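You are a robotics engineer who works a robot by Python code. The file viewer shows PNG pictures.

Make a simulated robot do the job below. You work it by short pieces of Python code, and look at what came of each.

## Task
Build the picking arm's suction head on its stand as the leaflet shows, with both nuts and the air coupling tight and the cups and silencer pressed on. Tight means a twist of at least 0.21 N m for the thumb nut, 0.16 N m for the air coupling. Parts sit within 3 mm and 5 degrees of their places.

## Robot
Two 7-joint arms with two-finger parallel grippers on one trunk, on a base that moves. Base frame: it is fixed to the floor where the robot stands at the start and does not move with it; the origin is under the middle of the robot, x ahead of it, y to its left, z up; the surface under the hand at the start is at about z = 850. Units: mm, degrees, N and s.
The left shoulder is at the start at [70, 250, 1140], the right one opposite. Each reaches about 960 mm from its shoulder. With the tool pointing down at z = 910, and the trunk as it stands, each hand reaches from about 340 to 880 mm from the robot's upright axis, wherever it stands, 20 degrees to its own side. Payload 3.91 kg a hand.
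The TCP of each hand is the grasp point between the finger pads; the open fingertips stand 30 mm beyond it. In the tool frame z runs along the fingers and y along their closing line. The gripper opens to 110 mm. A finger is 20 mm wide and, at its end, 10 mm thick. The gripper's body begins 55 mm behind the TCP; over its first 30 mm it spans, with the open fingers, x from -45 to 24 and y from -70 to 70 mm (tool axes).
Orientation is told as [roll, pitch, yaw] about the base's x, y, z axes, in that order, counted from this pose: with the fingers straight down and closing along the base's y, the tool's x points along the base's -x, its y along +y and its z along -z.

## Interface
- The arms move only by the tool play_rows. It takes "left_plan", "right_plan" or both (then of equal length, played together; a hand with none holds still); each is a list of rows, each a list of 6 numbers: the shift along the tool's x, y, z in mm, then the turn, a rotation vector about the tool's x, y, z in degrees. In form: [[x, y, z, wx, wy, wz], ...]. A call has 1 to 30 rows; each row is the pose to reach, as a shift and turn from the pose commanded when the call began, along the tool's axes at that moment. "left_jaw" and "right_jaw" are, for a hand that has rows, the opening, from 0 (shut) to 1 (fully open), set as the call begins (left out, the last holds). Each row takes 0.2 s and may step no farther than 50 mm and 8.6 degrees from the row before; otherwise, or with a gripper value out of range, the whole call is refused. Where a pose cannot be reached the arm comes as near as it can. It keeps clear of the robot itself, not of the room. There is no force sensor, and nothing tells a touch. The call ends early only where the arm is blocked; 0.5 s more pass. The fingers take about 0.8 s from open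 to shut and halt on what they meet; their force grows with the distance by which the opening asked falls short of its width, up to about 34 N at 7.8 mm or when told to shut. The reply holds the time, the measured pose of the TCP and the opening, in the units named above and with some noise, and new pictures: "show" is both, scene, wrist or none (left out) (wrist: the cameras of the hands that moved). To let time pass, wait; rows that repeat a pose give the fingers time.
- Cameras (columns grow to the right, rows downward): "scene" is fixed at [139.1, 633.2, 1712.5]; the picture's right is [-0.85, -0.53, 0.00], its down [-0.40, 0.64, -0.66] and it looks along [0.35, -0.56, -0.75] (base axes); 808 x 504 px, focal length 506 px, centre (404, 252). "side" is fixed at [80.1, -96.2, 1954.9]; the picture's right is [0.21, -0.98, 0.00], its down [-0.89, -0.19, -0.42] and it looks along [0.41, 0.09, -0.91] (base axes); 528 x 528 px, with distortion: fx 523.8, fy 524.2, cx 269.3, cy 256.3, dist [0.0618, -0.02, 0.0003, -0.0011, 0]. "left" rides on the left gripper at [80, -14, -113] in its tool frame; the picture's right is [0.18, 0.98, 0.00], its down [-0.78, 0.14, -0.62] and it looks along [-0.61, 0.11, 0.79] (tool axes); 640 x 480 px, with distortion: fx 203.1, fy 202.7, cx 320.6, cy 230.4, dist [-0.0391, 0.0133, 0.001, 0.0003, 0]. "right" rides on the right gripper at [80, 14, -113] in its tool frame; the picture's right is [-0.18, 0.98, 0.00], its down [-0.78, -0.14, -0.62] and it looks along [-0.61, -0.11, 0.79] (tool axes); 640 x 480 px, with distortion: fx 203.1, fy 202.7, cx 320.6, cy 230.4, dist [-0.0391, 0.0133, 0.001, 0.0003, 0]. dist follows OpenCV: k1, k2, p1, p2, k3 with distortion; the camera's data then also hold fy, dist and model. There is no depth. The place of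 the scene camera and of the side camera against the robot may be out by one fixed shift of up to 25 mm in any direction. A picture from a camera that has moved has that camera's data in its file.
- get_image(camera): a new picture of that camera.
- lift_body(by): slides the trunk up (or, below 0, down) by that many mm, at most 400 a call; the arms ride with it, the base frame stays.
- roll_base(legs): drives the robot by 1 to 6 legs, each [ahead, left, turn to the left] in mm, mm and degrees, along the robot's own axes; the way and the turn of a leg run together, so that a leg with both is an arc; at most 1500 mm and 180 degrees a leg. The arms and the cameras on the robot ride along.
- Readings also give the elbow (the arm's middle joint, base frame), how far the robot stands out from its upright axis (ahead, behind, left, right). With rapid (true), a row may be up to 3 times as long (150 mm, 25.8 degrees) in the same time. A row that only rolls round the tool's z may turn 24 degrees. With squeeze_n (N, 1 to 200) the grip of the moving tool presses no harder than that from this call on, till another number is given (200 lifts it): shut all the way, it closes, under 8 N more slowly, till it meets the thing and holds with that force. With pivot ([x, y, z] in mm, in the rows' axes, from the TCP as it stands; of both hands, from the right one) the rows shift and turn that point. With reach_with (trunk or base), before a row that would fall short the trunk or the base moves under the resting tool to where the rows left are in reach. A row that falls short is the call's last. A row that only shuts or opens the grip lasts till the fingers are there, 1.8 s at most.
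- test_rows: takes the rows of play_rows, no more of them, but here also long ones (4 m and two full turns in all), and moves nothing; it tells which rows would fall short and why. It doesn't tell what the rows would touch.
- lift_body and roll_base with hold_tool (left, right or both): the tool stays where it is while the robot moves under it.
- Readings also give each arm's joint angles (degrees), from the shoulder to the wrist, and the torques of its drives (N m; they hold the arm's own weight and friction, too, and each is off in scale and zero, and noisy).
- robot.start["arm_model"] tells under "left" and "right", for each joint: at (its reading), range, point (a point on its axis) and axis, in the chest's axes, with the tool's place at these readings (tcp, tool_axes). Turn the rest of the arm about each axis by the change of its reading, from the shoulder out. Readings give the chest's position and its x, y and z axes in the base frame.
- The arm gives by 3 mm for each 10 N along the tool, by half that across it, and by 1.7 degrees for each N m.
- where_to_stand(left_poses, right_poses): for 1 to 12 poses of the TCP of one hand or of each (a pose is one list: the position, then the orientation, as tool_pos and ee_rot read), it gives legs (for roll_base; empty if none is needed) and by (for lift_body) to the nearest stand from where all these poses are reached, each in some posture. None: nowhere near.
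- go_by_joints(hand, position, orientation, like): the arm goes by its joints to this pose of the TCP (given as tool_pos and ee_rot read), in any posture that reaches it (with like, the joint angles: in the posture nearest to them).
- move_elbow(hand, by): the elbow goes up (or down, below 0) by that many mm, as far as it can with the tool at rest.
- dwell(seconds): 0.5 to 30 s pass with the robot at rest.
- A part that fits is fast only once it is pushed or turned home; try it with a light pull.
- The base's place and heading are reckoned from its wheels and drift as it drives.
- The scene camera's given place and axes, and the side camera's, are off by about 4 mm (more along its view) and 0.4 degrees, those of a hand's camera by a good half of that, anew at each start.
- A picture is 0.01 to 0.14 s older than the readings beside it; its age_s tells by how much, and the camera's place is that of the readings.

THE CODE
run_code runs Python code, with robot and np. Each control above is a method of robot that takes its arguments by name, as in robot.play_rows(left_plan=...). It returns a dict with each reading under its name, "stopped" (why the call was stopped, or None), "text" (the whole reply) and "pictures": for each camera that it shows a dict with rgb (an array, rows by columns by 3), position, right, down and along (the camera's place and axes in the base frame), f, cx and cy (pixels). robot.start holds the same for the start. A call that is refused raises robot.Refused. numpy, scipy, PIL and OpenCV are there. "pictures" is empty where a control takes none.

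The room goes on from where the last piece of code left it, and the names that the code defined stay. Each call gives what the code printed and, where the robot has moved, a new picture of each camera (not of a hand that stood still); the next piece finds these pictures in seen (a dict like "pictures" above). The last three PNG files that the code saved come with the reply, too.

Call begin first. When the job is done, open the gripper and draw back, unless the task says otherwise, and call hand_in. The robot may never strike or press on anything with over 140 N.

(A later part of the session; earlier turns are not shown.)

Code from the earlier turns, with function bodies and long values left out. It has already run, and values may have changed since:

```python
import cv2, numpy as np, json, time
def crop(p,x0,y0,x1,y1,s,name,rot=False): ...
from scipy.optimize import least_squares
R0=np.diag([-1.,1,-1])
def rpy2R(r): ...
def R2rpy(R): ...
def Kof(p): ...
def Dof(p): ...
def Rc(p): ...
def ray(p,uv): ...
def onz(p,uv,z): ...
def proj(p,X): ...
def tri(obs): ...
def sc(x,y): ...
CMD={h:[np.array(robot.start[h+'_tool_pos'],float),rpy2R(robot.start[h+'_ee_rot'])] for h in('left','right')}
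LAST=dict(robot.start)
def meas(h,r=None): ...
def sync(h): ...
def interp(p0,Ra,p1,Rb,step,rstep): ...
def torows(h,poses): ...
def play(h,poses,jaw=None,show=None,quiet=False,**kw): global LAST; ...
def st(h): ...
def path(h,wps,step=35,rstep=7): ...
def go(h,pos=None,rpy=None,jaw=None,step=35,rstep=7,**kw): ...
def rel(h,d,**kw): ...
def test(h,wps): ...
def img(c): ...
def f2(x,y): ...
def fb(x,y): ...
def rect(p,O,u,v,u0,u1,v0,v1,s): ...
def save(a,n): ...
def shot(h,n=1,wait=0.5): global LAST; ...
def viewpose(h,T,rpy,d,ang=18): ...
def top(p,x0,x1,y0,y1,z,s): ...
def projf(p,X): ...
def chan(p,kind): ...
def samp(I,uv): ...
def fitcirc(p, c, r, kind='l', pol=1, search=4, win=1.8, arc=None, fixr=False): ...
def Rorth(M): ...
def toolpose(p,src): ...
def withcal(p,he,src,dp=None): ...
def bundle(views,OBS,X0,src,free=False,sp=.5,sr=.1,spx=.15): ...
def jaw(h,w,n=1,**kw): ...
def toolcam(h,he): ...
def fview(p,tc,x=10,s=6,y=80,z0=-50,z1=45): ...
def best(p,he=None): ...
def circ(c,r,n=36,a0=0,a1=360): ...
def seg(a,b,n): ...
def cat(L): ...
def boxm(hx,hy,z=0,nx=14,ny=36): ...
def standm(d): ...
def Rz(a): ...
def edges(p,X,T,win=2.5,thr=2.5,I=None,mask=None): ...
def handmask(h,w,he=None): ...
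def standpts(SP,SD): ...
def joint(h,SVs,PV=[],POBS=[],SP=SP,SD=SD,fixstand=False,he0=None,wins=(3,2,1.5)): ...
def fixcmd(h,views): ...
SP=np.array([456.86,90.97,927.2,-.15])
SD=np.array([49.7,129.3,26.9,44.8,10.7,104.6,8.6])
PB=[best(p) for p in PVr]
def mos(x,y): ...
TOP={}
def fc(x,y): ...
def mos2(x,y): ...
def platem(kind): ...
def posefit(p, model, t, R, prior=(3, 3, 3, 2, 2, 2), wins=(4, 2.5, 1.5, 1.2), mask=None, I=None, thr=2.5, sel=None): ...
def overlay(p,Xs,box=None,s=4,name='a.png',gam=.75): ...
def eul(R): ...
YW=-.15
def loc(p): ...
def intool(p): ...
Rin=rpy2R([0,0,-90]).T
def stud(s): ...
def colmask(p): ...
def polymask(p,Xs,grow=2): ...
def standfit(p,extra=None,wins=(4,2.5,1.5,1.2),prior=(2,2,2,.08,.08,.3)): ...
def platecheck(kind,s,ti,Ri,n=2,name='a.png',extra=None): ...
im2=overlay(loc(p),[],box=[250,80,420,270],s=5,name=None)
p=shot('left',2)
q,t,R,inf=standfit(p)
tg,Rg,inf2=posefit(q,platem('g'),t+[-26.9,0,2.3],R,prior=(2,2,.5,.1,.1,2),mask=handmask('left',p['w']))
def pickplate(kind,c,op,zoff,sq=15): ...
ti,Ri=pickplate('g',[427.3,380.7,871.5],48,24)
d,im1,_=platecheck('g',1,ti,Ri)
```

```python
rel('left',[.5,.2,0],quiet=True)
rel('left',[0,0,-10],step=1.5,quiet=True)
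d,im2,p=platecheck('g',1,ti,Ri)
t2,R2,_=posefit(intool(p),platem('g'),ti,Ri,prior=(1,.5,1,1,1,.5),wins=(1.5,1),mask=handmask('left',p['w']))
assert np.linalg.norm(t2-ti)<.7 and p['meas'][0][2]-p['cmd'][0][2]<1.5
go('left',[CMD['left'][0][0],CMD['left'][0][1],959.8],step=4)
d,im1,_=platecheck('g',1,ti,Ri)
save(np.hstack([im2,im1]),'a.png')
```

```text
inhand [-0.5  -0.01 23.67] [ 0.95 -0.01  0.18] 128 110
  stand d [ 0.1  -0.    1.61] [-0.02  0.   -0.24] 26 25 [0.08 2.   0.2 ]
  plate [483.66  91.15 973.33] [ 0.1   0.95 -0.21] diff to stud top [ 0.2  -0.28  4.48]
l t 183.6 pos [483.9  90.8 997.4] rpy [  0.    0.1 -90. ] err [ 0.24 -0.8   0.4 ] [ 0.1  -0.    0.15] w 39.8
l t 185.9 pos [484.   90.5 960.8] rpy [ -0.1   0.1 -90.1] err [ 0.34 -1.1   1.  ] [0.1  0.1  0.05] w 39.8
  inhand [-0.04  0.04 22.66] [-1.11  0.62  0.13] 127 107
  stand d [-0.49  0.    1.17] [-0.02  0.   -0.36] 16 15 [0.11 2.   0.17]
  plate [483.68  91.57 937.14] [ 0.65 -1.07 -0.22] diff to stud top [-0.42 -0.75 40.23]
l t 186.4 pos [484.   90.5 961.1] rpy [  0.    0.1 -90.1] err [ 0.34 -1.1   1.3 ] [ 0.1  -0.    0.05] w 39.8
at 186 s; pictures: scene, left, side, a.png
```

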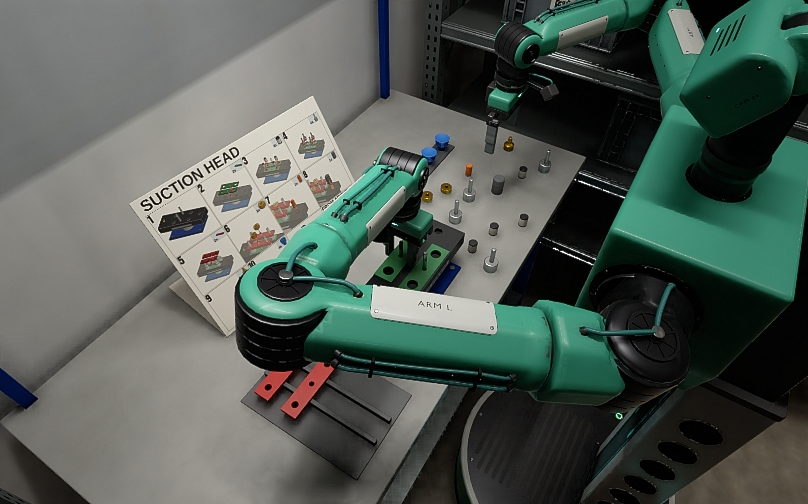

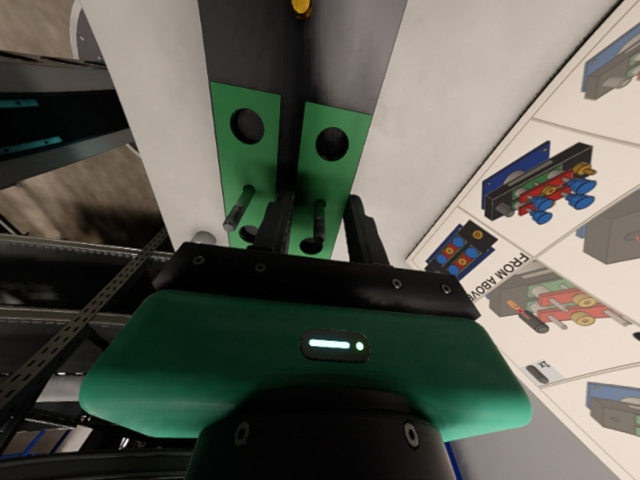

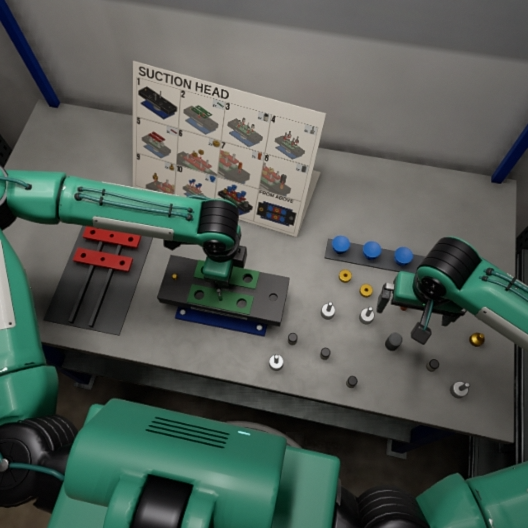

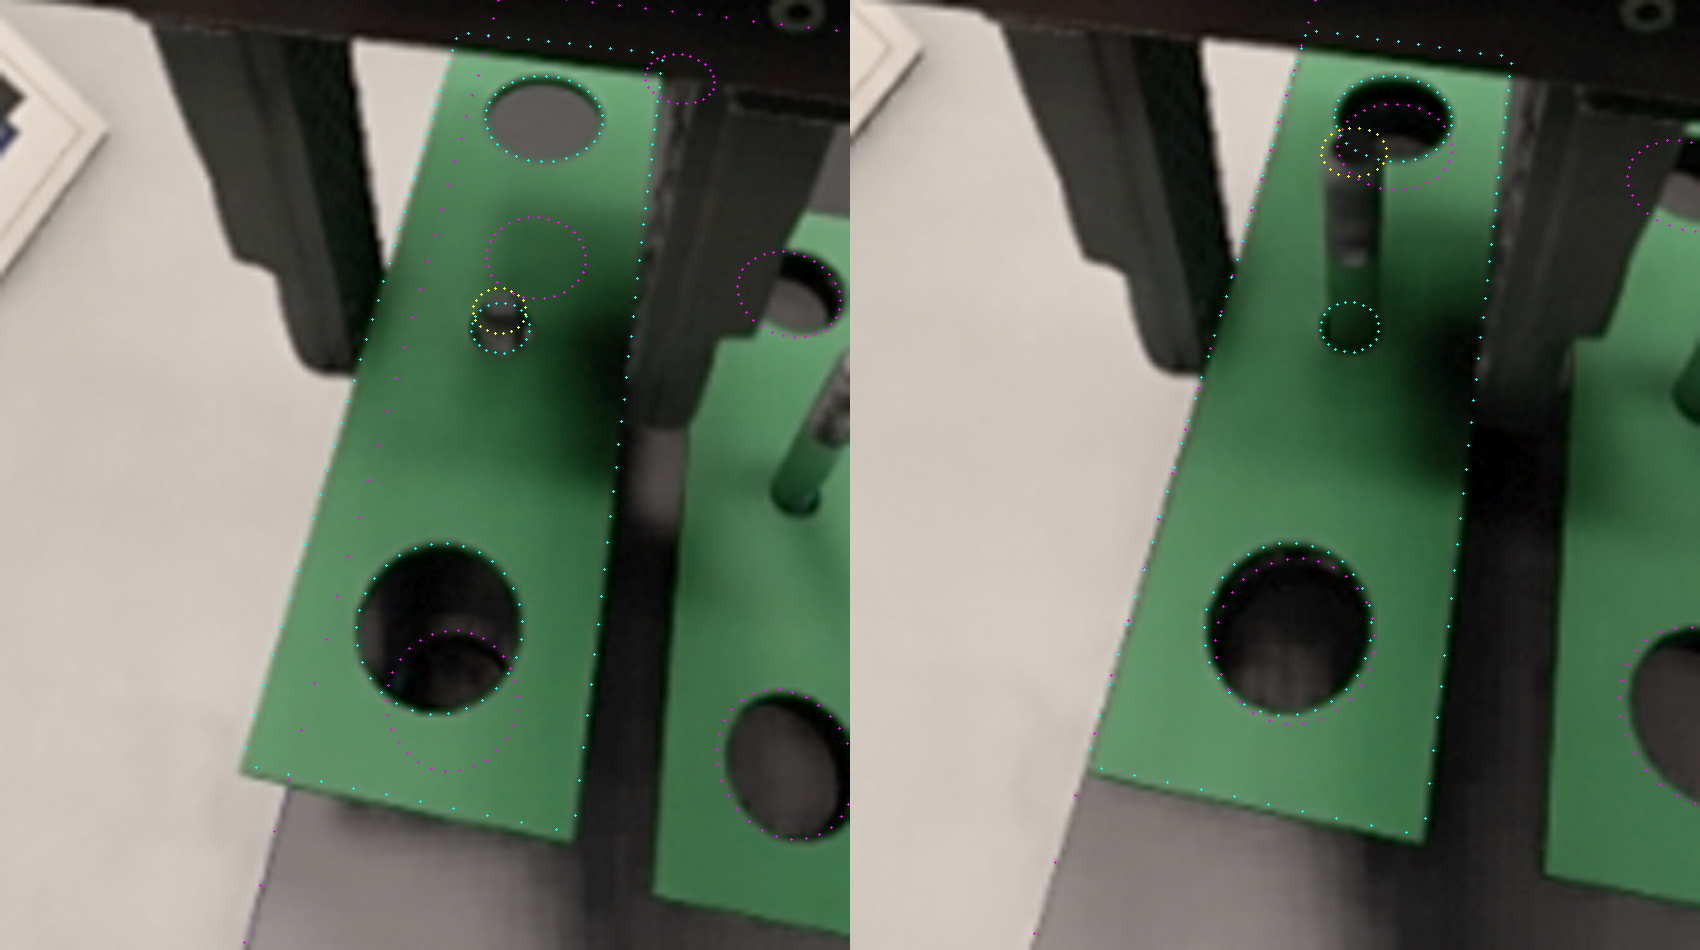

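```python
rel('left',[0,0,-.8],quiet=True)
jaw('left',44);robot.dwell(seconds=.5)
rel('left',[0,0,65],step=10)
go('left',[470,105,1030],[0,0,0],jaw=110)
p=shot('left',2);q,t,R,inf=standfit(p);Xs=[inf['X']]
for s in(-1,1):
    tg,Rg,inf2=posefit(q,platem('g'),t+[s*26.9,0,3],R,prior=(2,2,.5,.1,.1,2),mask=handmask('left',p['w']));print(R.T@(tg-t),eul(R.T@Rg));Xs.append(inf2['X'])
save(top(q,390,520,-60,230,t[2]+2,5),'a.png')
go('left',[470,400,1050],None)
```

```text
l t 187.9 pos [483.6  92.3 957.8] rpy [ -0.1   0.1 -90.1] err [-0.06  0.7  -1.2 ] [0.1  0.1  0.05] w 43.8
l t 190.2 pos [ 483.7   92.4 1024.2] rpy [ -0.1   0.1 -90.1] err [0.04 0.8  0.2 ] [0.1  0.1  0.05] w 43.8
l t 193.2 pos [ 469.9  106.3 1029.3] rpy [-0.1  0.2  0.1] err [-0.1  1.3 -0.7] [-0.1  0.2  0.1] w 110.3
  stand d [ 0.61 -0.47  1.44] [ 0.06  0.02 -0.14] 96 86 [0.04 0.1  0.07]
[-27.72   0.63   2.44] [ 0.06 -0.    0.01]
[26.79  0.63  2.75] [ 0.03  0.   -0.1 ]
l t 196.4 pos [ 469.7  401.  1050.1] rpy [-0.1  0.1 -0.1] err [-0.3  1.   0.1] [-0.1  0.1 -0.1] w 110.3
at 196 s; pictures: scene, left, side, a.png
```

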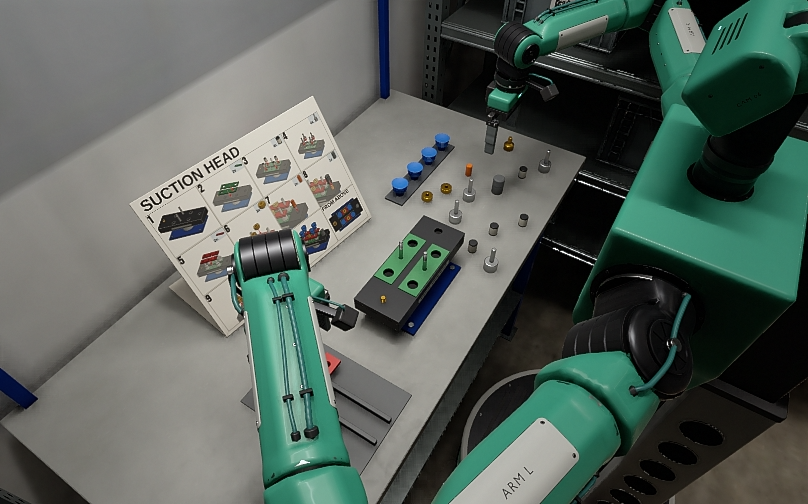

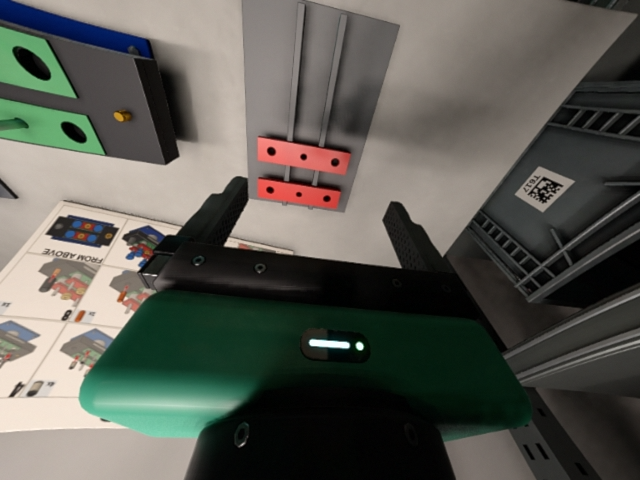

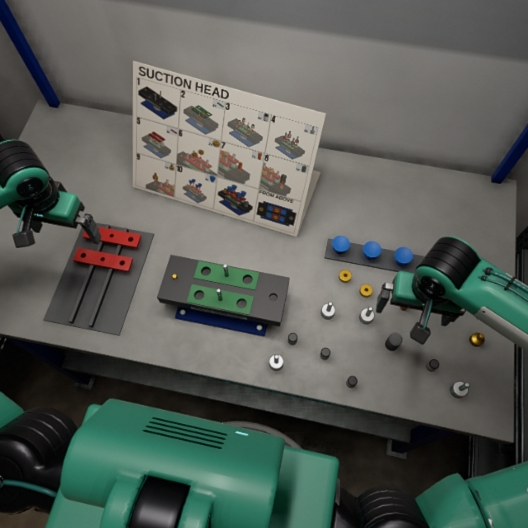

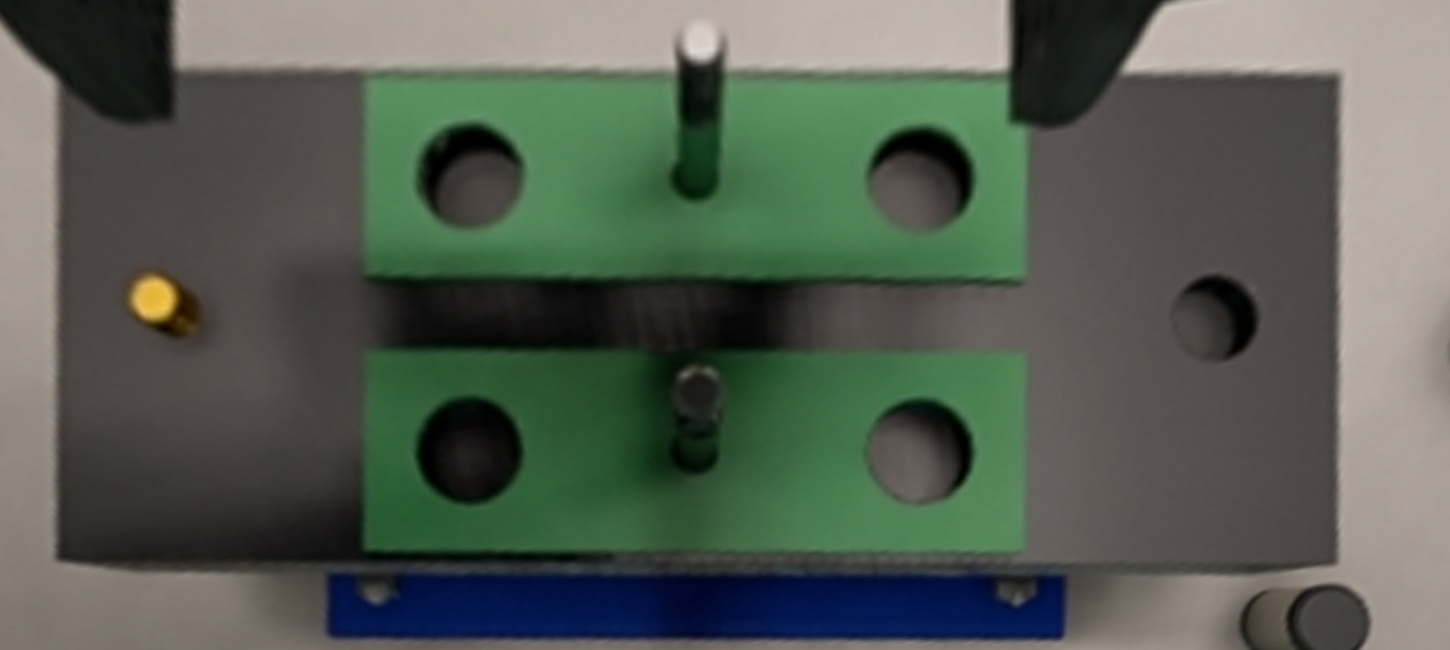

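```python
def revm(cam,secs,n=28):
    # secs: (r,z0,z1,top,bottom) in the part's frame (z up); cam = camera place in that frame
    L=[];a=np.degrees(np.arctan2(cam[1],cam[0]));dist=np.hypot(cam[0],cam[1])
    for r,z0,z1,tp,bt in secs:
        if tp==1: L.append(circ([0,0,z1],r,n))
        if tp==2: L.append(circ([0,0,z1],r,n//2,a-85,a+90))
        hw=np.degrees(np.arccos(min(.99,r/dist)))
        if z1-z0>3:
            for s in(1,-1):
                q=r*np.array([np.cos(np.radians(a+s*hw)),np.sin(np.radians(a+s*hw))]);L.append(seg([*q,z0],[*q,z1],8))
        if bt: L.append(circ([0,0,z0],r,n//2,a-hw*.9,a+hw))
    return cat(L)
def multifit(views,fn,x0,prior,wins=(2.5,1.5,1.2)):
    x0=np.array(x0,float);x=x0.copy()
    def mod(p,x):
        c=np.array([x[0],x[1],0]);X,T=revm(np.array(p['position'])-c,fn(x));return X+c,T
    ms=[handmask(p['hand'],p['w']) for p in views]
    for win in wins:
        E=[edges(p,*mod(p,x),win,4,mask=m) for p,m in zip(views,ms)]
        def f(x):
            r=np.concatenate([((projf(p,mod(p,x)[0][ok])-e[ok])*n[ok]).sum(1) for p,(e,n,ok) in zip(views,E)])/.35
            return np.concatenate([np.sign(r)*np.sqrt(np.log1p(r*r)),(x-x0)/np.array(prior)])
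        x=least_squares(f,x).x
    return x,mod
def vis(views,c):
    out=[]
    for p in views:
        uv=projf(p,np.array(c,float));cc=(np.array(c)-p['position'])@Rc(p).T
        if cc[2]>0 and 15<uv[0]<625 and 15<uv[1]<300 and not handmask(p['hand'],p['w'])[int(uv[1]),int(uv[0])] and np.linalg.norm(cc)<330: out.append(p)
    return out
FIT={};tiles=[]
def tile(p,X,c,w=30,s=5):
    u=projf(p,c);x0=int(np.clip(u[0]-w,0,640-2*w));y0=int(np.clip(u[1]-w,0,480-2*w))
    return overlay(p,X,box=[x0,y0,x0+2*w,y0+2*w],s=s,name=None)
for k,r_ in [('f1',9.5),('f2',9.5),('f3',9.5),('f4',9.5),('sil',13.5),('or',7.5),('n1',13.5),('n2',13.5)]:
    vs=vis(PB,TOP[k]);x,mod=multifit(vs,lambda x:[(x[2],x[3],x[4],1,1)],[*TOP[k][:2],r_,850,TOP[k][2]],[1,1,1,3,2]);FIT[k]=x;print(k,len(vs),x)
    pv=max(vs,key=lambda p:np.linalg.norm(p['position'][:2]-x[:2]));tiles.append(tile(pv,[mod(pv,x)[0]],[x[0],x[1],862]))
for k in('hA','hB','hC','hD'):
    vs=vis(PB,TOP[k]);x,mod=multifit(vs,lambda x:[(x[2],x[3],x[4],1,1),(x[5],x[4],x[6],1,0)],[*TOP[k][:2],14,850,872,5,909],[1,1,1,2,3,1,1]);FIT[k]=x;print(k,len(vs),x)
    pv=max(vs,key=lambda p:np.linalg.norm(p['position'][:2]-x[:2]));tiles.append(tile(pv,[mod(pv,x)[0]],[x[0],x[1],878]))
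save(np.vstack([np.hstack(tiles[i:i+4]) for i in(0,4,8)]),'a.png')
```

```text
f1 1 [397.63 -67.72   9.78 847.9  874.58]
f2 2 [ 380.19 -140.22    9.83  848.92  874.24]
f3 4 [ 333.85 -202.98    9.93  850.02  874.47]
f4 2 [ 401.87 -360.91    9.82  850.19  875.03]
sil 5 [ 432.67 -275.92   13.95  848.9   890.52]
or 5 [ 520.51 -293.2     7.75  850.03  879.46]
n1 5 [ 564.14 -156.67   13.53  847.47  864.68]
n2 5 [ 538.69 -207.03   13.1   847.53  864.42]
hA 5 [ 473.81 -131.88   14.    846.68  870.42    4.69  909.66]
hB 6 [ 480.22 -215.65   13.82  845.94  870.03    3.24  908.86]
hC 1 [341.8  -45.22  13.61 847.21 874.29   4.67 909.11]
hD 1 [ 363.71 -416.59   13.96  847.64  870.9     4.01  909.59]
at 196 s; pictures: a.png
```

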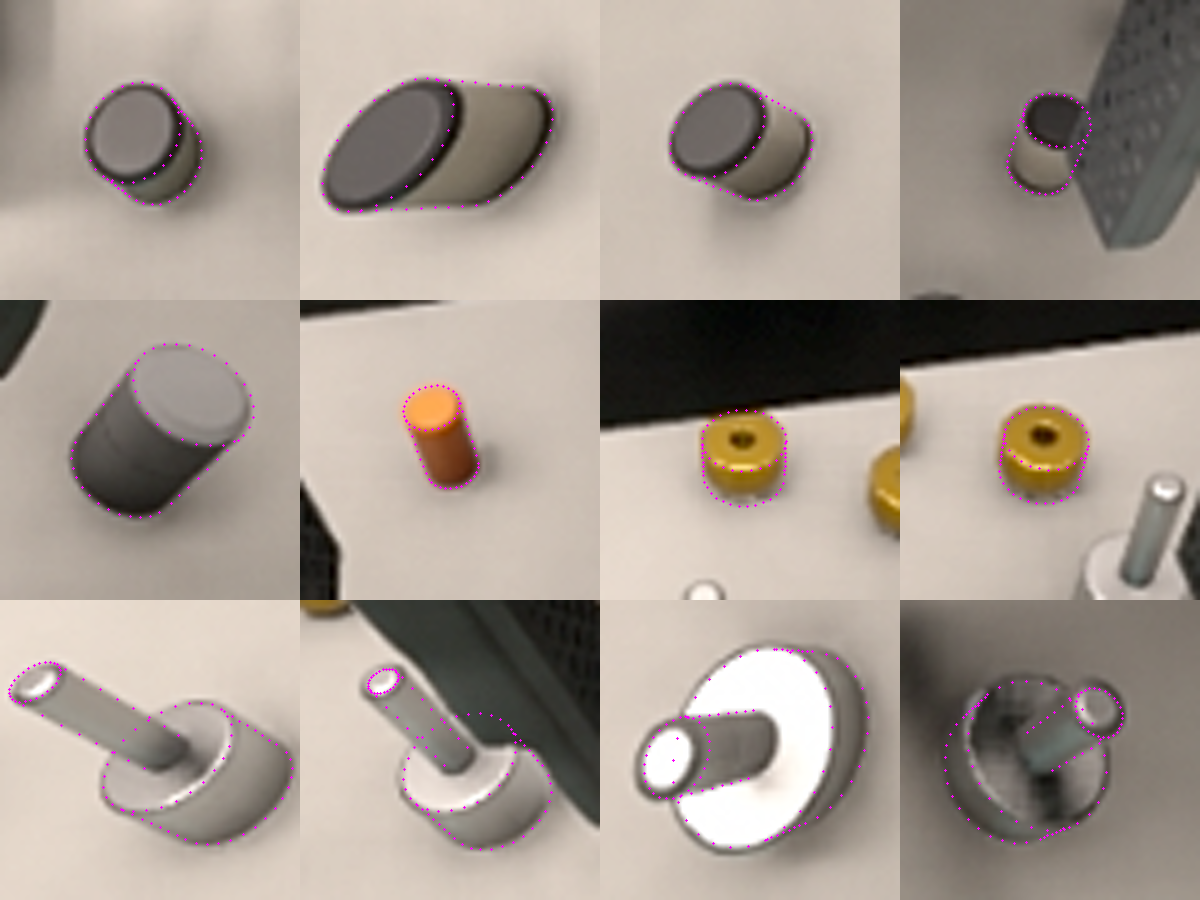

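```python
OBSP=([470,258,995],[0,-50,-90])
go('left',[470,350,1040],OBSP[1],quiet=True);go('left',*OBSP);print(LAST['left_joint angles'],LAST['left_elbow'])
ZT=848.7
PART={'f':[(9.9,0,26,1,1)],'sil':[(13.95,0,42,1,1)],'or':[(7.8,0,31,1,1)],'h':[(14,0,22,1,1),(4.9,22,61,1,0)]}
def revfit(p,secs,t,R=np.eye(3),prior=(2,2,.7,.05,.05,.01),wins=(3,2,1.3),mask=None,thr=4):
    t=np.array(t,float)
    for i in range(2):
        m=revm(R.T@(np.array(p['position'])-t),secs)
        if i==0: t1,R1,inf=posefit(p,m,t,R,prior=prior,wins=wins,mask=mask,thr=thr);break
    return t1,R1,inf
def hover(c,yaw,op,ztcp):
    z=max(CMD['right'][0][2],1040)
    go('right',[*CMD['right'][0][:2],z],None,quiet=True)
    go('right',[c[0],c[1],z],[0,0,yaw],jaw=op,quiet=True)
    go('right',[c[0],c[1],ztcp],quiet=True,step=25)
def look(kind,c,name='a.png'):
    p=shot('right',2);q=loc(p)
    t,R,inf=revfit(q,PART[kind],[c[0],c[1],ZT],mask=handmask('right',p['w']))
    print('look',t,'d',t-[c[0],c[1],ZT],inf['n'],inf['inl'],inf['sd'][:3],'free-cmd',p['free'][0]-p['cmd'][0])
    return t,tile(q,[inf['X']],t+[0,0,15],w=50,s=5)
c=FIT['f2'][:2]
hover(c,0,40,915)
t,im=look('f',c);save(im,'a.png')
pl=shot('left',3);crop(pl,220,110,420,270,6,'b.png',True)
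```

```text
l t 200.8 pos [470.  258.6 993.6] rpy [ -0.4 -50.1 -89.4] err [ 0.   0.6 -1.4] [-0.1   0.26  0.29] w 110.3
[97.9, 76.5, -106.9, 118.7, 132.8, -52.4, -67.0] [178.6, 630.2, 1174.6]
look [ 384.36 -142.85  849.07] d [ 4.17 -2.63  0.37] 13 9 [0.3  0.17 0.69] free-cmd [ 1.14  0.52 -0.26]
at 207 s; pictures: scene, right, left, side, a.png, b.png
```

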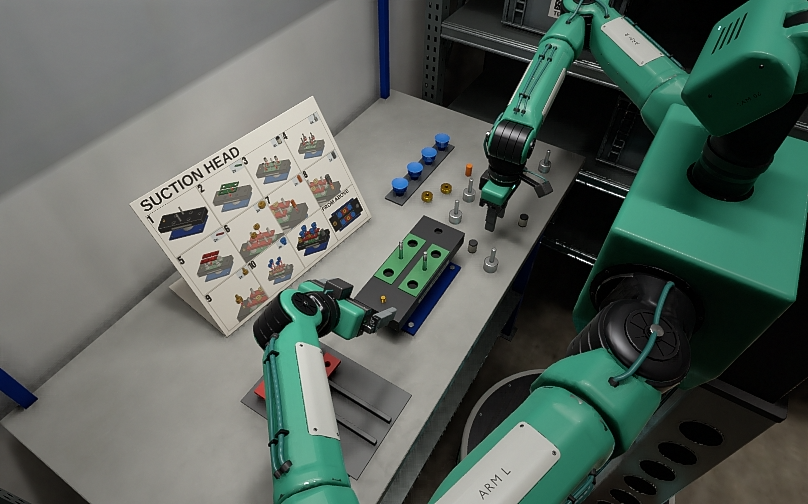

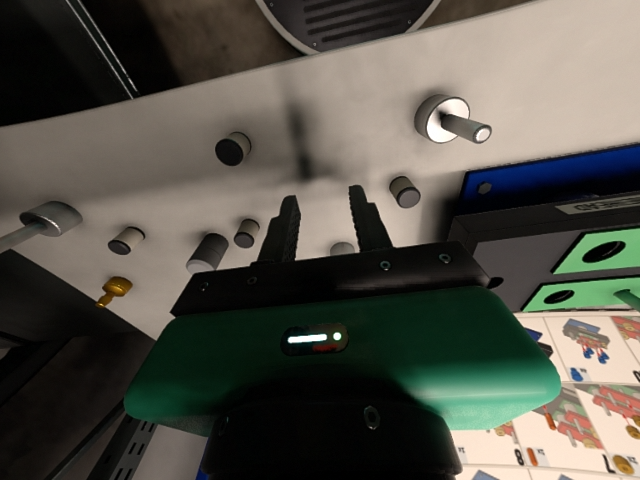

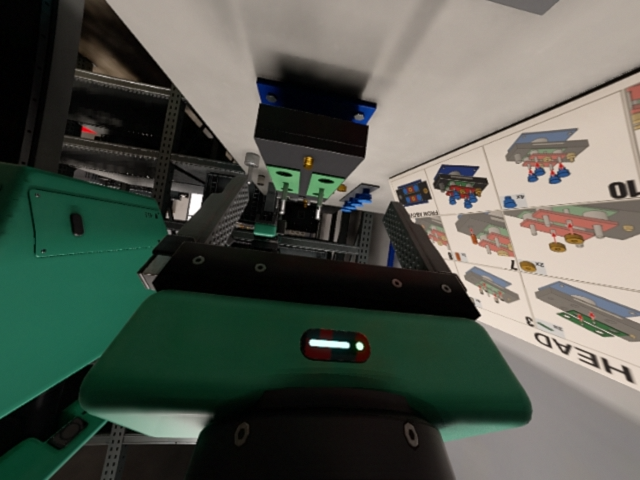

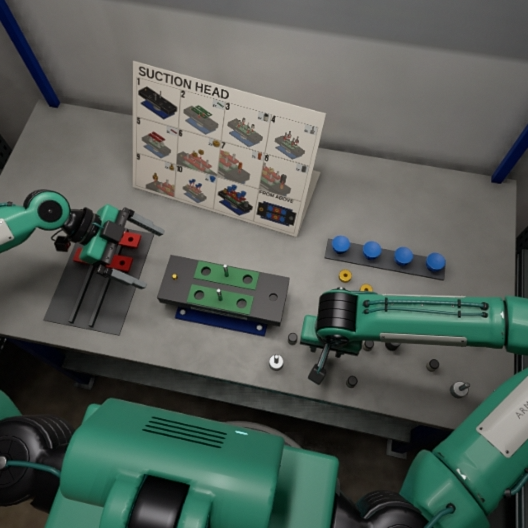

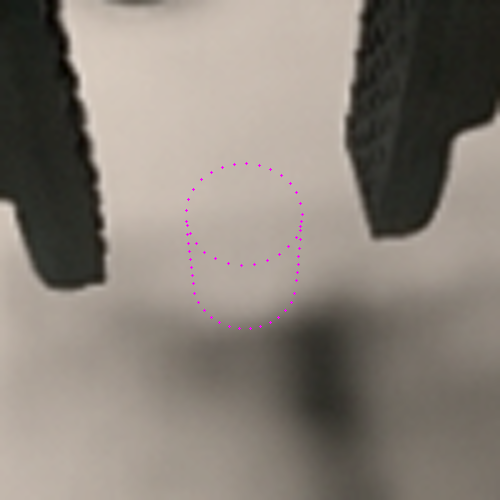

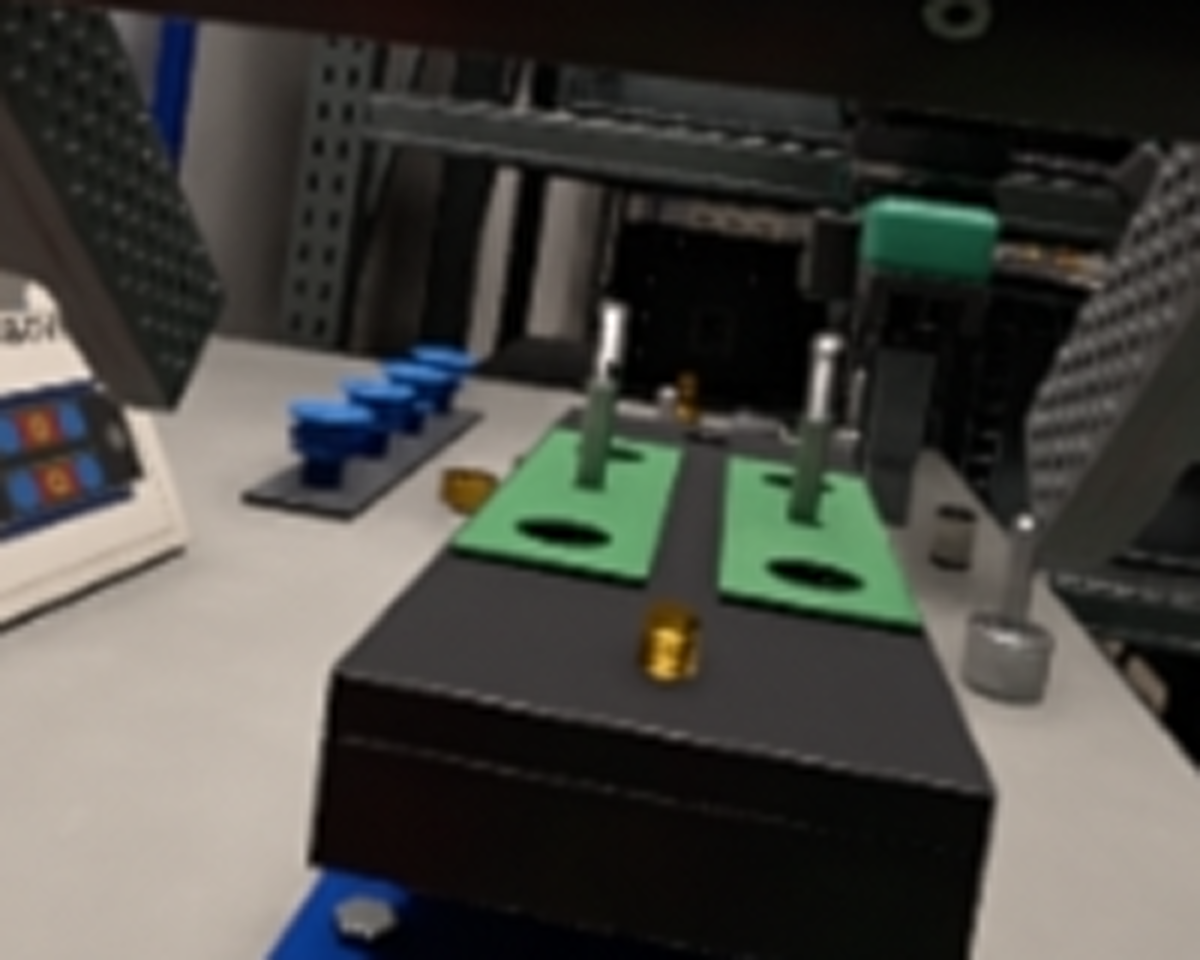

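```python
pprev=dict(seen['right'])
go('right',[c[0],c[1],1000],step=20)
go('right',[440,-170,1000],jaw=110)
pa=shot('right',2);qa=loc(pa)
go('right',[440,-350,1000])
pb=shot('right',2);qb=loc(pb)
save(np.vstack([np.hstack([top(q_,300,680,-480,20,852,1.5) for q_ in(qa,qb)]),np.hstack([top(q_,300,680,-480,20,852,1.5) for q_ in PB[:2]])]),'a.png')
```

```text
r t 208.1 pos [ 380.7 -139.2  998.9] rpy [ 0.3 -0.1 -0.1] err [ 0.51  1.02 -1.1 ] [ 0.3 -0.1 -0.1] w 40.4
r t 209.0 pos [ 439.7 -171.6 1000.1] rpy [ 0.2  0.1 -0.1] err [-0.3 -1.6  0.1] [ 0.2  0.1 -0.1] w 109.8
r t 211.8 pos [ 440.3 -350.3 1000.2] rpy [0.2 0.1 0. ] err [ 0.3 -0.3  0.2] [ 0.2  0.1 -0. ] w 109.8
at 212 s; pictures: scene, right, side, a.png
```

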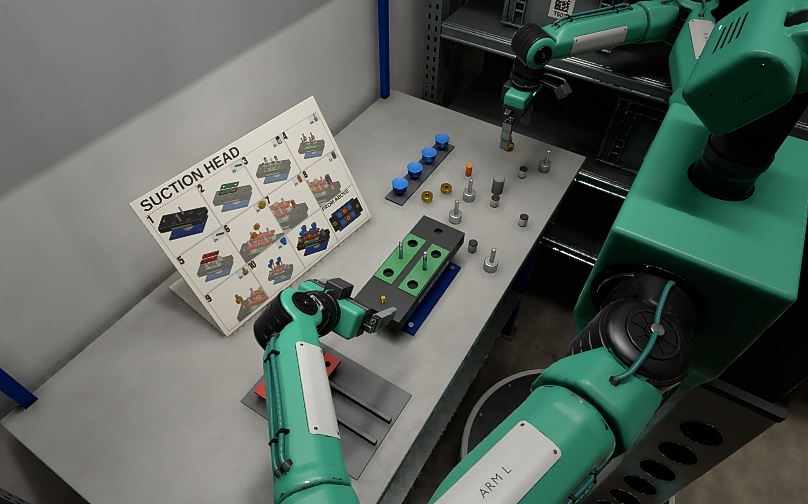

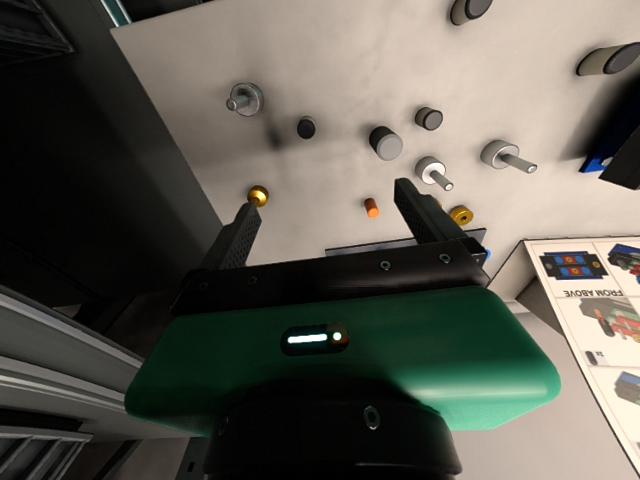

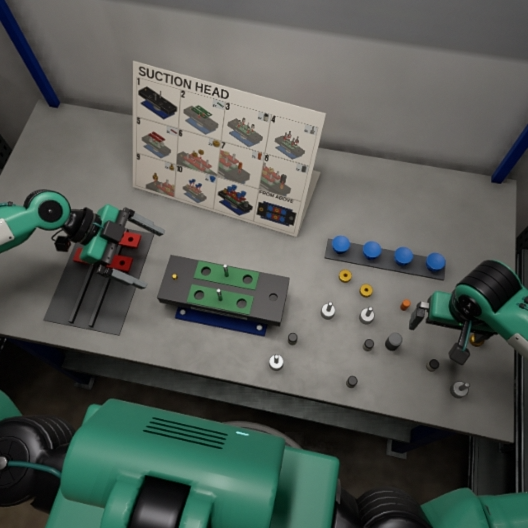

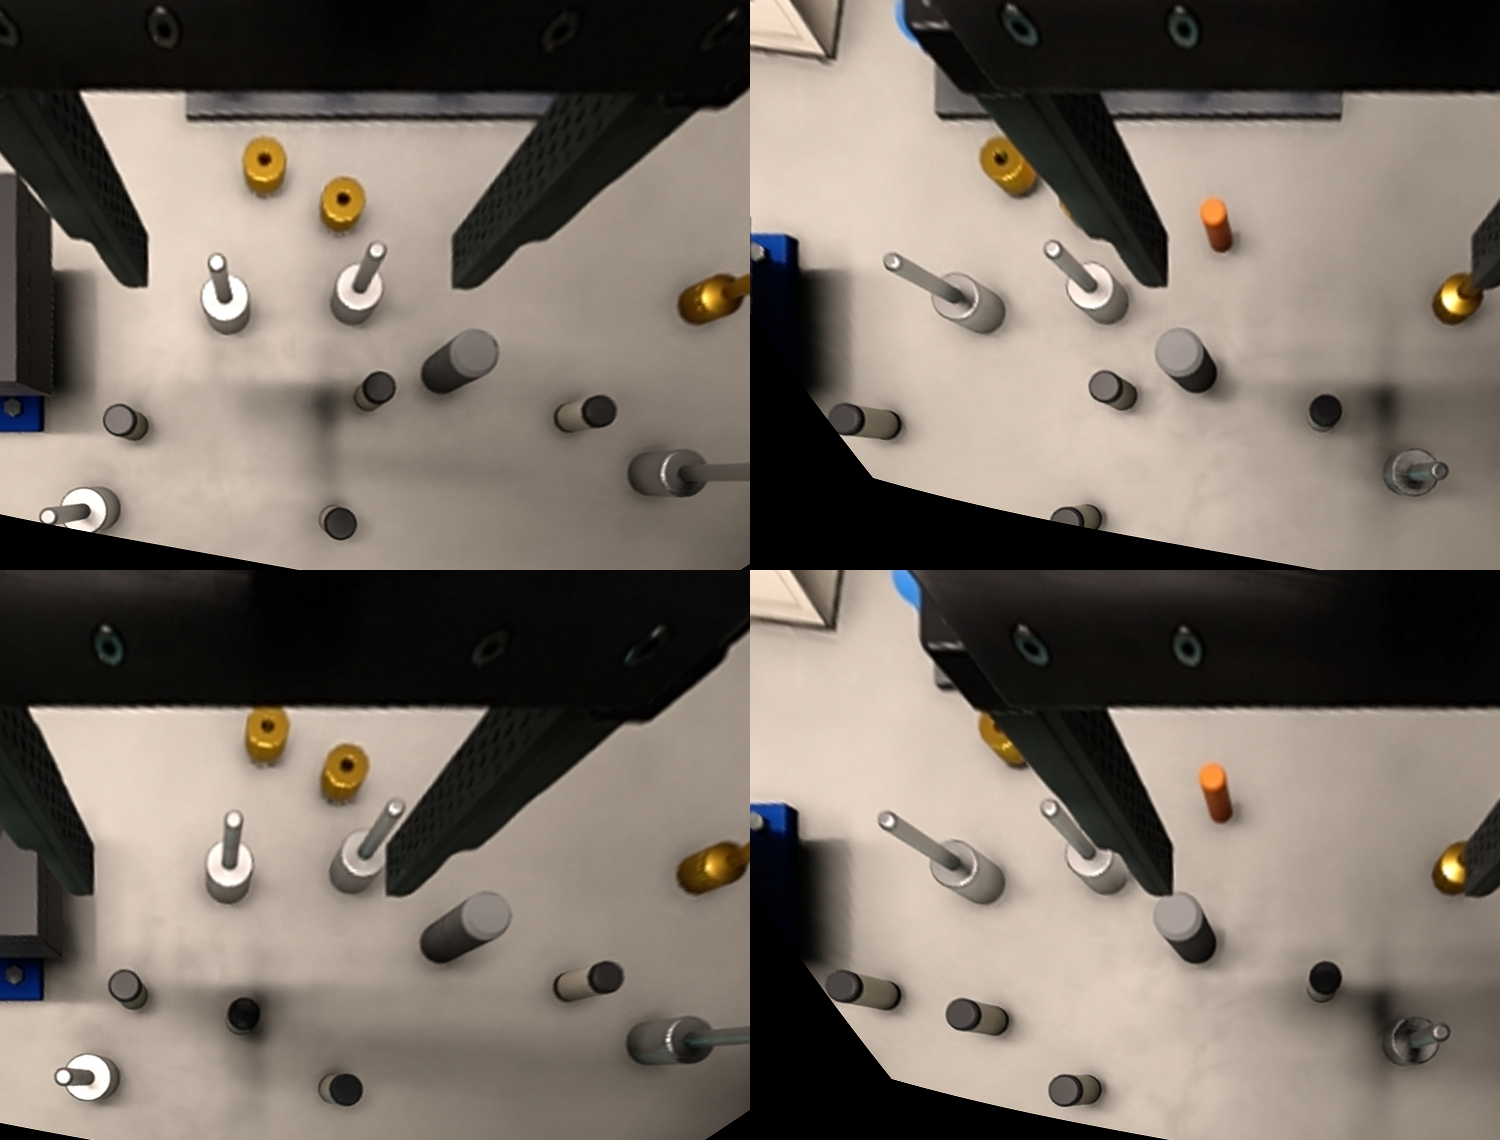

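```python
def m3(q_,x,y): return q_,projf(q_,[680-(y%570)/1.5,20-(x%750)/1.5,852])
X,e=tri([m3(qa,379,387),m3(qb,1105,387)]);print(X,e)
for k,r_,c0 in [('f2',9.9,X),('sil',13.95,TOP['sil']),('f1',9.9,TOP['f1']),('f3',9.9,TOP['f3']),('f4',9.9,TOP['f4'])]:
    vs=vis([qa,qb]+(PB if k!='f2' else []),c0);x,mod=multifit(vs,lambda x:[(x[2],x[3],x[4],1,1)],[*c0[:2],r_,848.7,c0[2]],[1,1,.2,1,1]);FIT[k]=x;print(k,len(vs),x)
c=FIT['f2'][:2]
hover(c,0,34,915)
t,im=look('f',c);save(im,'a.png')
```

```text
[ 416.93 -226.57  873.28] [0.0, 0.0]
f2 2 [ 417.09 -226.53   10.07  848.52  872.62]
sil 7 [ 432.67 -276.03   13.97  848.59  890.27]
f1 2 [396.79 -68.23   9.77 849.83 876.12]
f3 5 [ 333.78 -202.71    9.96  849.42  874.07]
f4 4 [ 402.24 -361.17    9.84  848.8   874.11]
look [ 418.07 -227.51  847.88] d [ 0.98 -0.98 -0.82] 58 39 [0.21 0.06 0.39] free-cmd [-1.05  0.1  -0.54]
at 217 s; pictures: scene, right, side, a.png
```

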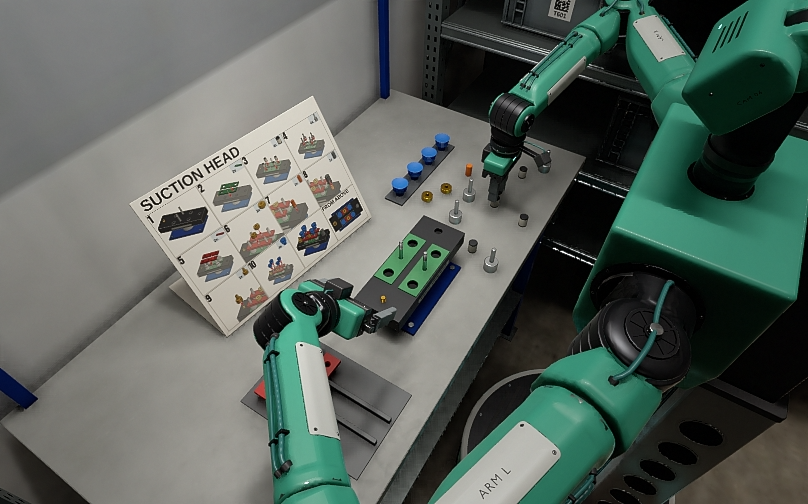

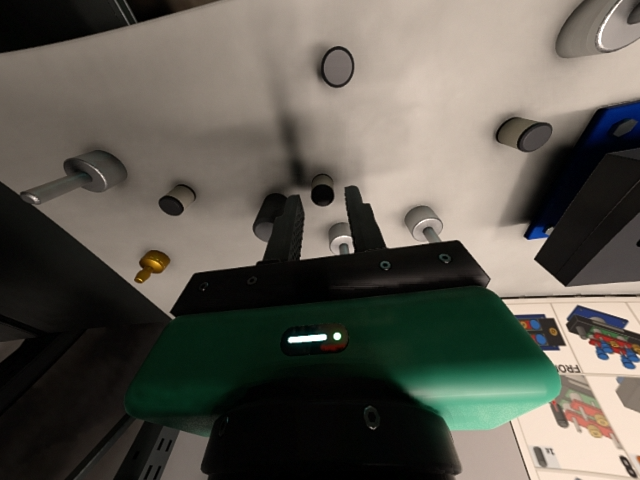

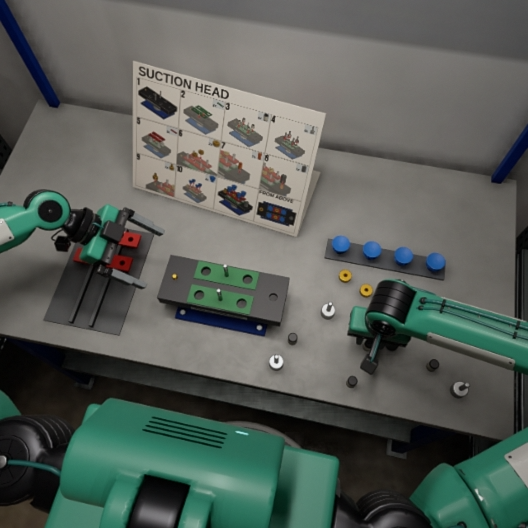

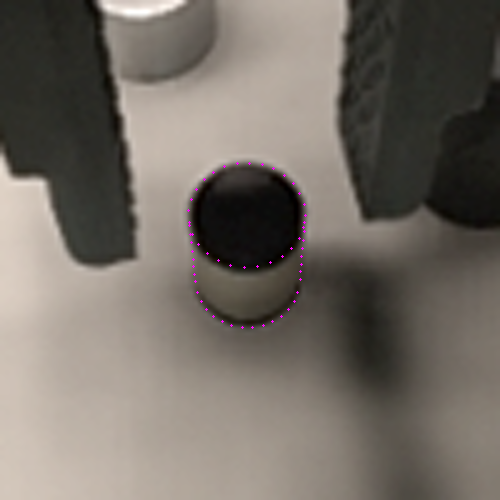

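```python
def revm(cam,secs,n=28):
    L=[];a=np.degrees(np.arctan2(cam[1],cam[0]));dist=np.hypot(cam[0],cam[1])
    for r,z0,z1,tp,bt in secs:
        if tp==1: L.append(circ([0,0,z1],r,n))
        if tp==2: L.append(circ([0,0,z1],r,n//2,a-85,a+90))
        if tp==3: L.append(circ([0,0,z1],r,n//2,a+95,a+275))
        hw=np.degrees(np.arccos(min(.99,r/dist)))
        if z1-z0>3:
            for s in(1,-1):
                q=r*np.array([np.cos(np.radians(a+s*hw)),np.sin(np.radians(a+s*hw))]);L.append(seg([*q,z0],[*q,z1],8))
        if bt: L.append(circ([0,0,z0],r,n//2,a-hw*.9,a+hw))
    return cat(L)
PART['f']=[(9.9,.5,25.5,3,1)]
def grab(kind,t,zb,sq=15):
    # zb: tool z of the part's bottom
    go('right',[t[0],t[1],t[2]+zb],step=8,quiet=True)
    jaw('right',0,squeeze_n=sq,quiet=True);p0=shot('right',2,wait=.8);st('right')
    return p0
def inhand(p,kind,t0,prior=(2,.4,.7,.3,1,.01),wins=(3,2,1.3)):
    q=intool(p);ti,Ri,inf=revfit(q,PART[kind],t0,R0.T,prior=prior,wins=wins,mask=None)
    print('inhand',ti,eul(Ri@R0),inf['n'],inf['inl'],inf['sd'][:3],'w',p['w']);return ti,Ri,tile(q,[inf['X']],ti-[0,0,15],w=50,s=5)
t,im=look('f',c)
p0=grab('f',t,44.5)
ti,Ri,im1=inhand(p0,'f',[0,0,44.5])
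rel('right',[0,0,40],step=12,quiet=True)
p1=shot('right',2);ti,Ri,im2=inhand(p1,'f',ti)
save(np.hstack([im,im1,im2]),'a.png')
```

```text
look [ 417.66 -227.39  848.91] d [ 0.57 -0.86  0.21] 44 35 [0.2  0.07 0.39] free-cmd [-1.05  0.09 -0.49]
r t 220.0 pos [ 418.  -227.1  892.7] rpy [ 0.1  0.  -0.2] err [ 0.34  0.29 -0.71] [ 0.1 -0.  -0.2] w 19.4
inhand [ 0.59 -0.27 45.  ] [0.02 0.46 0.  ] 43 31 [0.21 0.09 0.5 ] w 19.4
inhand [ 0.72 -0.13 44.47] [-0.08 -0.23  0.  ] 41 31 [0.22 0.08 0.53] w 19.4
at 222 s; pictures: scene, right, side, a.png
```

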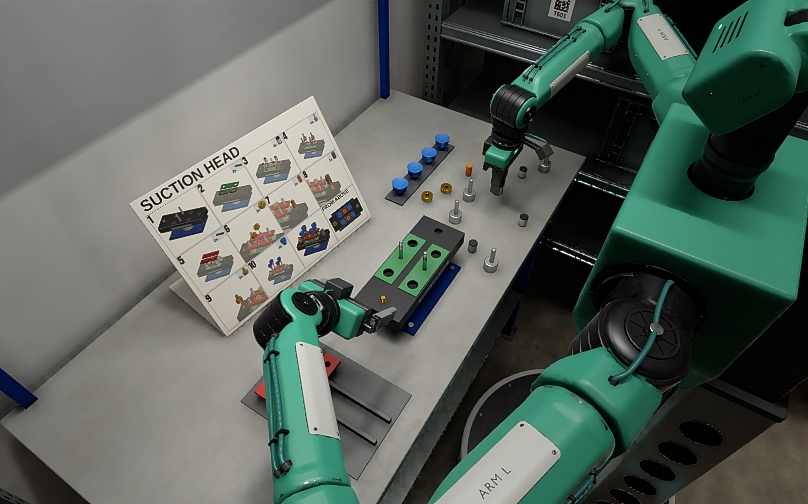

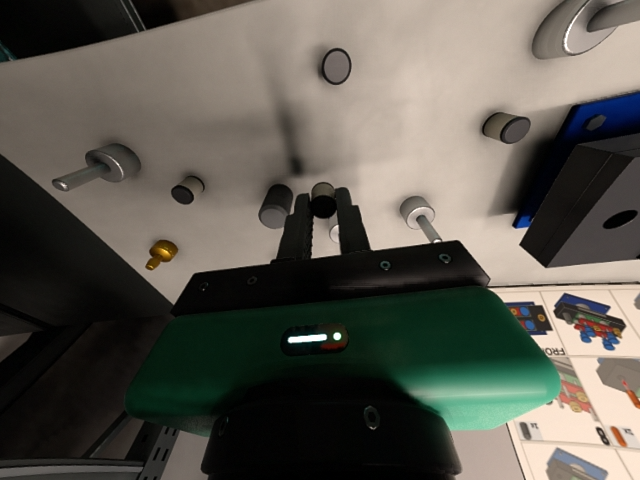

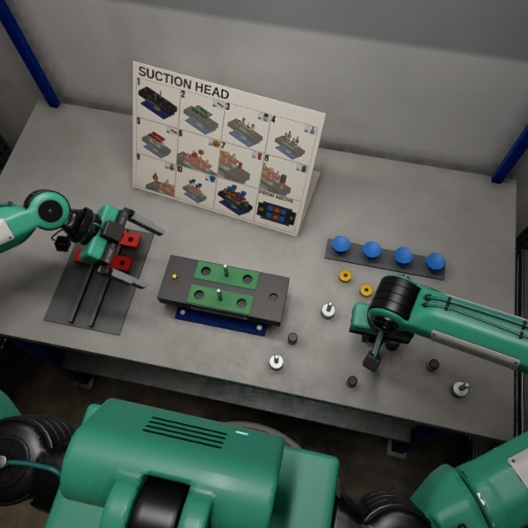

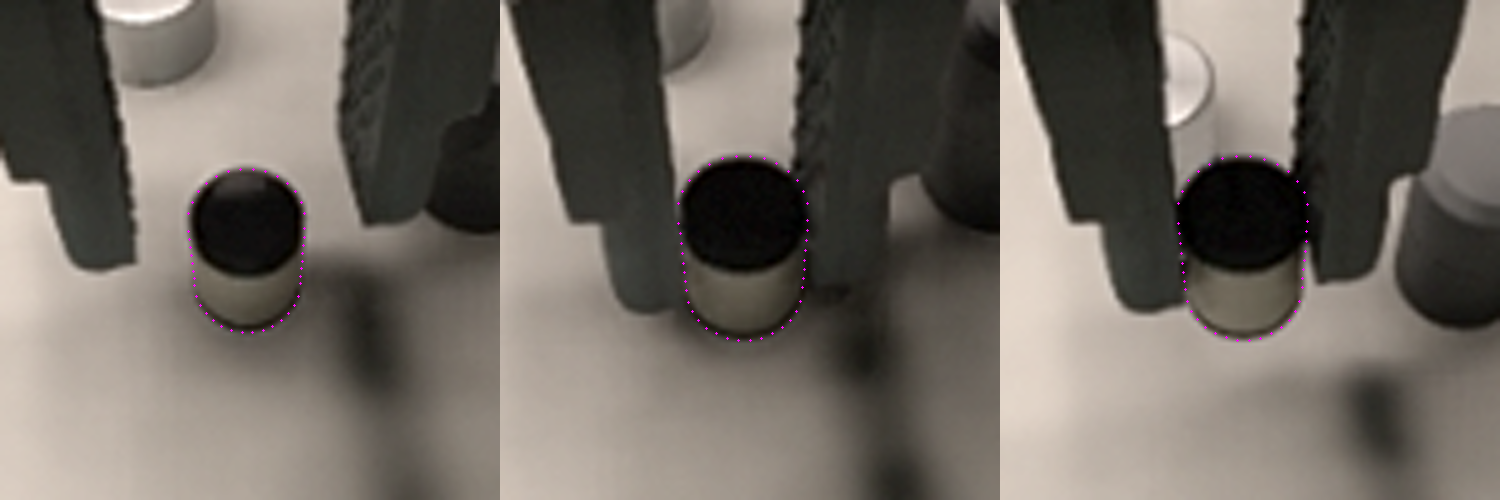

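```python
def spos(x,y,z=0): return SP[:3]+Rz(SP[3])@np.array([x,y,z])
GO={-1:(-27.5,.5),1:(26.8,.6)}
def shiftm(m,d): return m[0]+np.array(d),m[1]
def standG(holes=True):
    hx,hy,px,py,r,ny,rn=SD
    L=boxm(hx,hy)+[circ([0,-ny,0],rn,24)]
    for s in(-1,1):
        L+=[shiftm(m,[*GO[s],2.5]) for m in boxm(20,65,0,8,20)]
        if holes: L+=[circ([GO[s][0],GO[s][1]+b*45,2.5],10.55,24) for b in(1,-1)]
    return cat(L)
def sfit(p,model=None,occ=[],wins=(3,2,1.3),prior=(2,2,2,.08,.08,.3),pr=True):
    q=loc(p);m=handmask(p['hand'],p['w'])
    if len(occ): m|=polymask(q,occ)
    t,R,inf=posefit(q,model or standG(),SP[:3]+[0,0,.8],Rz(SP[3]),prior=prior,mask=m,wins=wins,thr=4)
    if pr: print('  stand',p['hand'][0],'d',t-SP[:3],eul(R),inf['n'],inf['inl'],inf['sd'][:3])
    return q,t,R,inf
def cylpts(c,r,z0,z1): return np.vstack([circ(np.array(c)+[0,0,z0],r,16)[0],circ(np.array(c)+[0,0,z1],r,16)[0]])
def handpts(h):
    p,R=CMD[h];w=LAST[h+'_width'];out=[]
    for x,y,z in [([-10,10],[-w/2-14,w/2+14],[-55,30]),([-45,24],[-100,100],[-150,-55])]:
        out.append(np.array([[a,b,c] for a in x for b in y for c in z])@R.T+p)
    return out
def carry(tgt,ti,dz,yaw=0):
    R=rpy2R([0,0,yaw]);tcp=np.array(tgt)+[0,0,dz]-R@ti;z=max(CMD['right'][0][2],1000+ti[2],tcp[2]+20)
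    go('right',[*CMD['right'][0][:2],z],None,quiet=True)
    go('right',[tcp[0],tcp[1],z],R,quiet=True)
    go('right',tcp+[0,0,12],step=20,quiet=True);go('right',tcp,step=6,quiet=True)
tgt=np.array([26.85,45.1,2.5])
carry(spos(*tgt)+[0,0,.8],ti,4)
p=shot('right',2);pl=shot('left',3);print(p['q'])
tp,Rp=loc(p)['loc'];b=tp+Rp@ti
q,t,R,inf=sfit(p,occ=[cylpts(b,10,0,26)])
d=t+R@tgt-b;print('right says move',d)
ql,tl,Rl_,infl=sfit(pl,occ=[cylpts(b,10,0,26)]+handpts('right'))
bl=tl+Rl_@(tgt-R.T@d)
t2,R2,inf2=revfit(ql,[(9.9,.5,14,0,1)],bl,prior=(2,.3,2,.05,.05,.01));print('left says move',tl+Rl_@tgt-t2,inf2['n'],inf2['inl'],inf2['sd'][:3])
overlay(q,[inf['X'],cylpts(b,9.9,0,25.5)],s=3,name='a.png');overlay(ql,[infl['X'],inf2['X']],box=[240,120,400,250],s=7,name='b.png');
```

```text
[103.2, -0.4, -103.4, 92.5, 102.9, -76.2, 89.9]
  stand r d [-0.9   1.12 -0.92] [ 0.06  0.02 -0.04] 293 226 [0.02 0.03 0.04]
right says move [-0.95  1.14 -5.69]
  stand l d [-0.43 -1.29  1.66] [-0.26 -0.02 -0.37] 240 178 [0.04 0.26 0.07]
left says move [-0.17  1.17 -6.71] 26 18 [0.12 0.3  0.12]
at 230 s; pictures: scene, right, side, a.png, b.png
```

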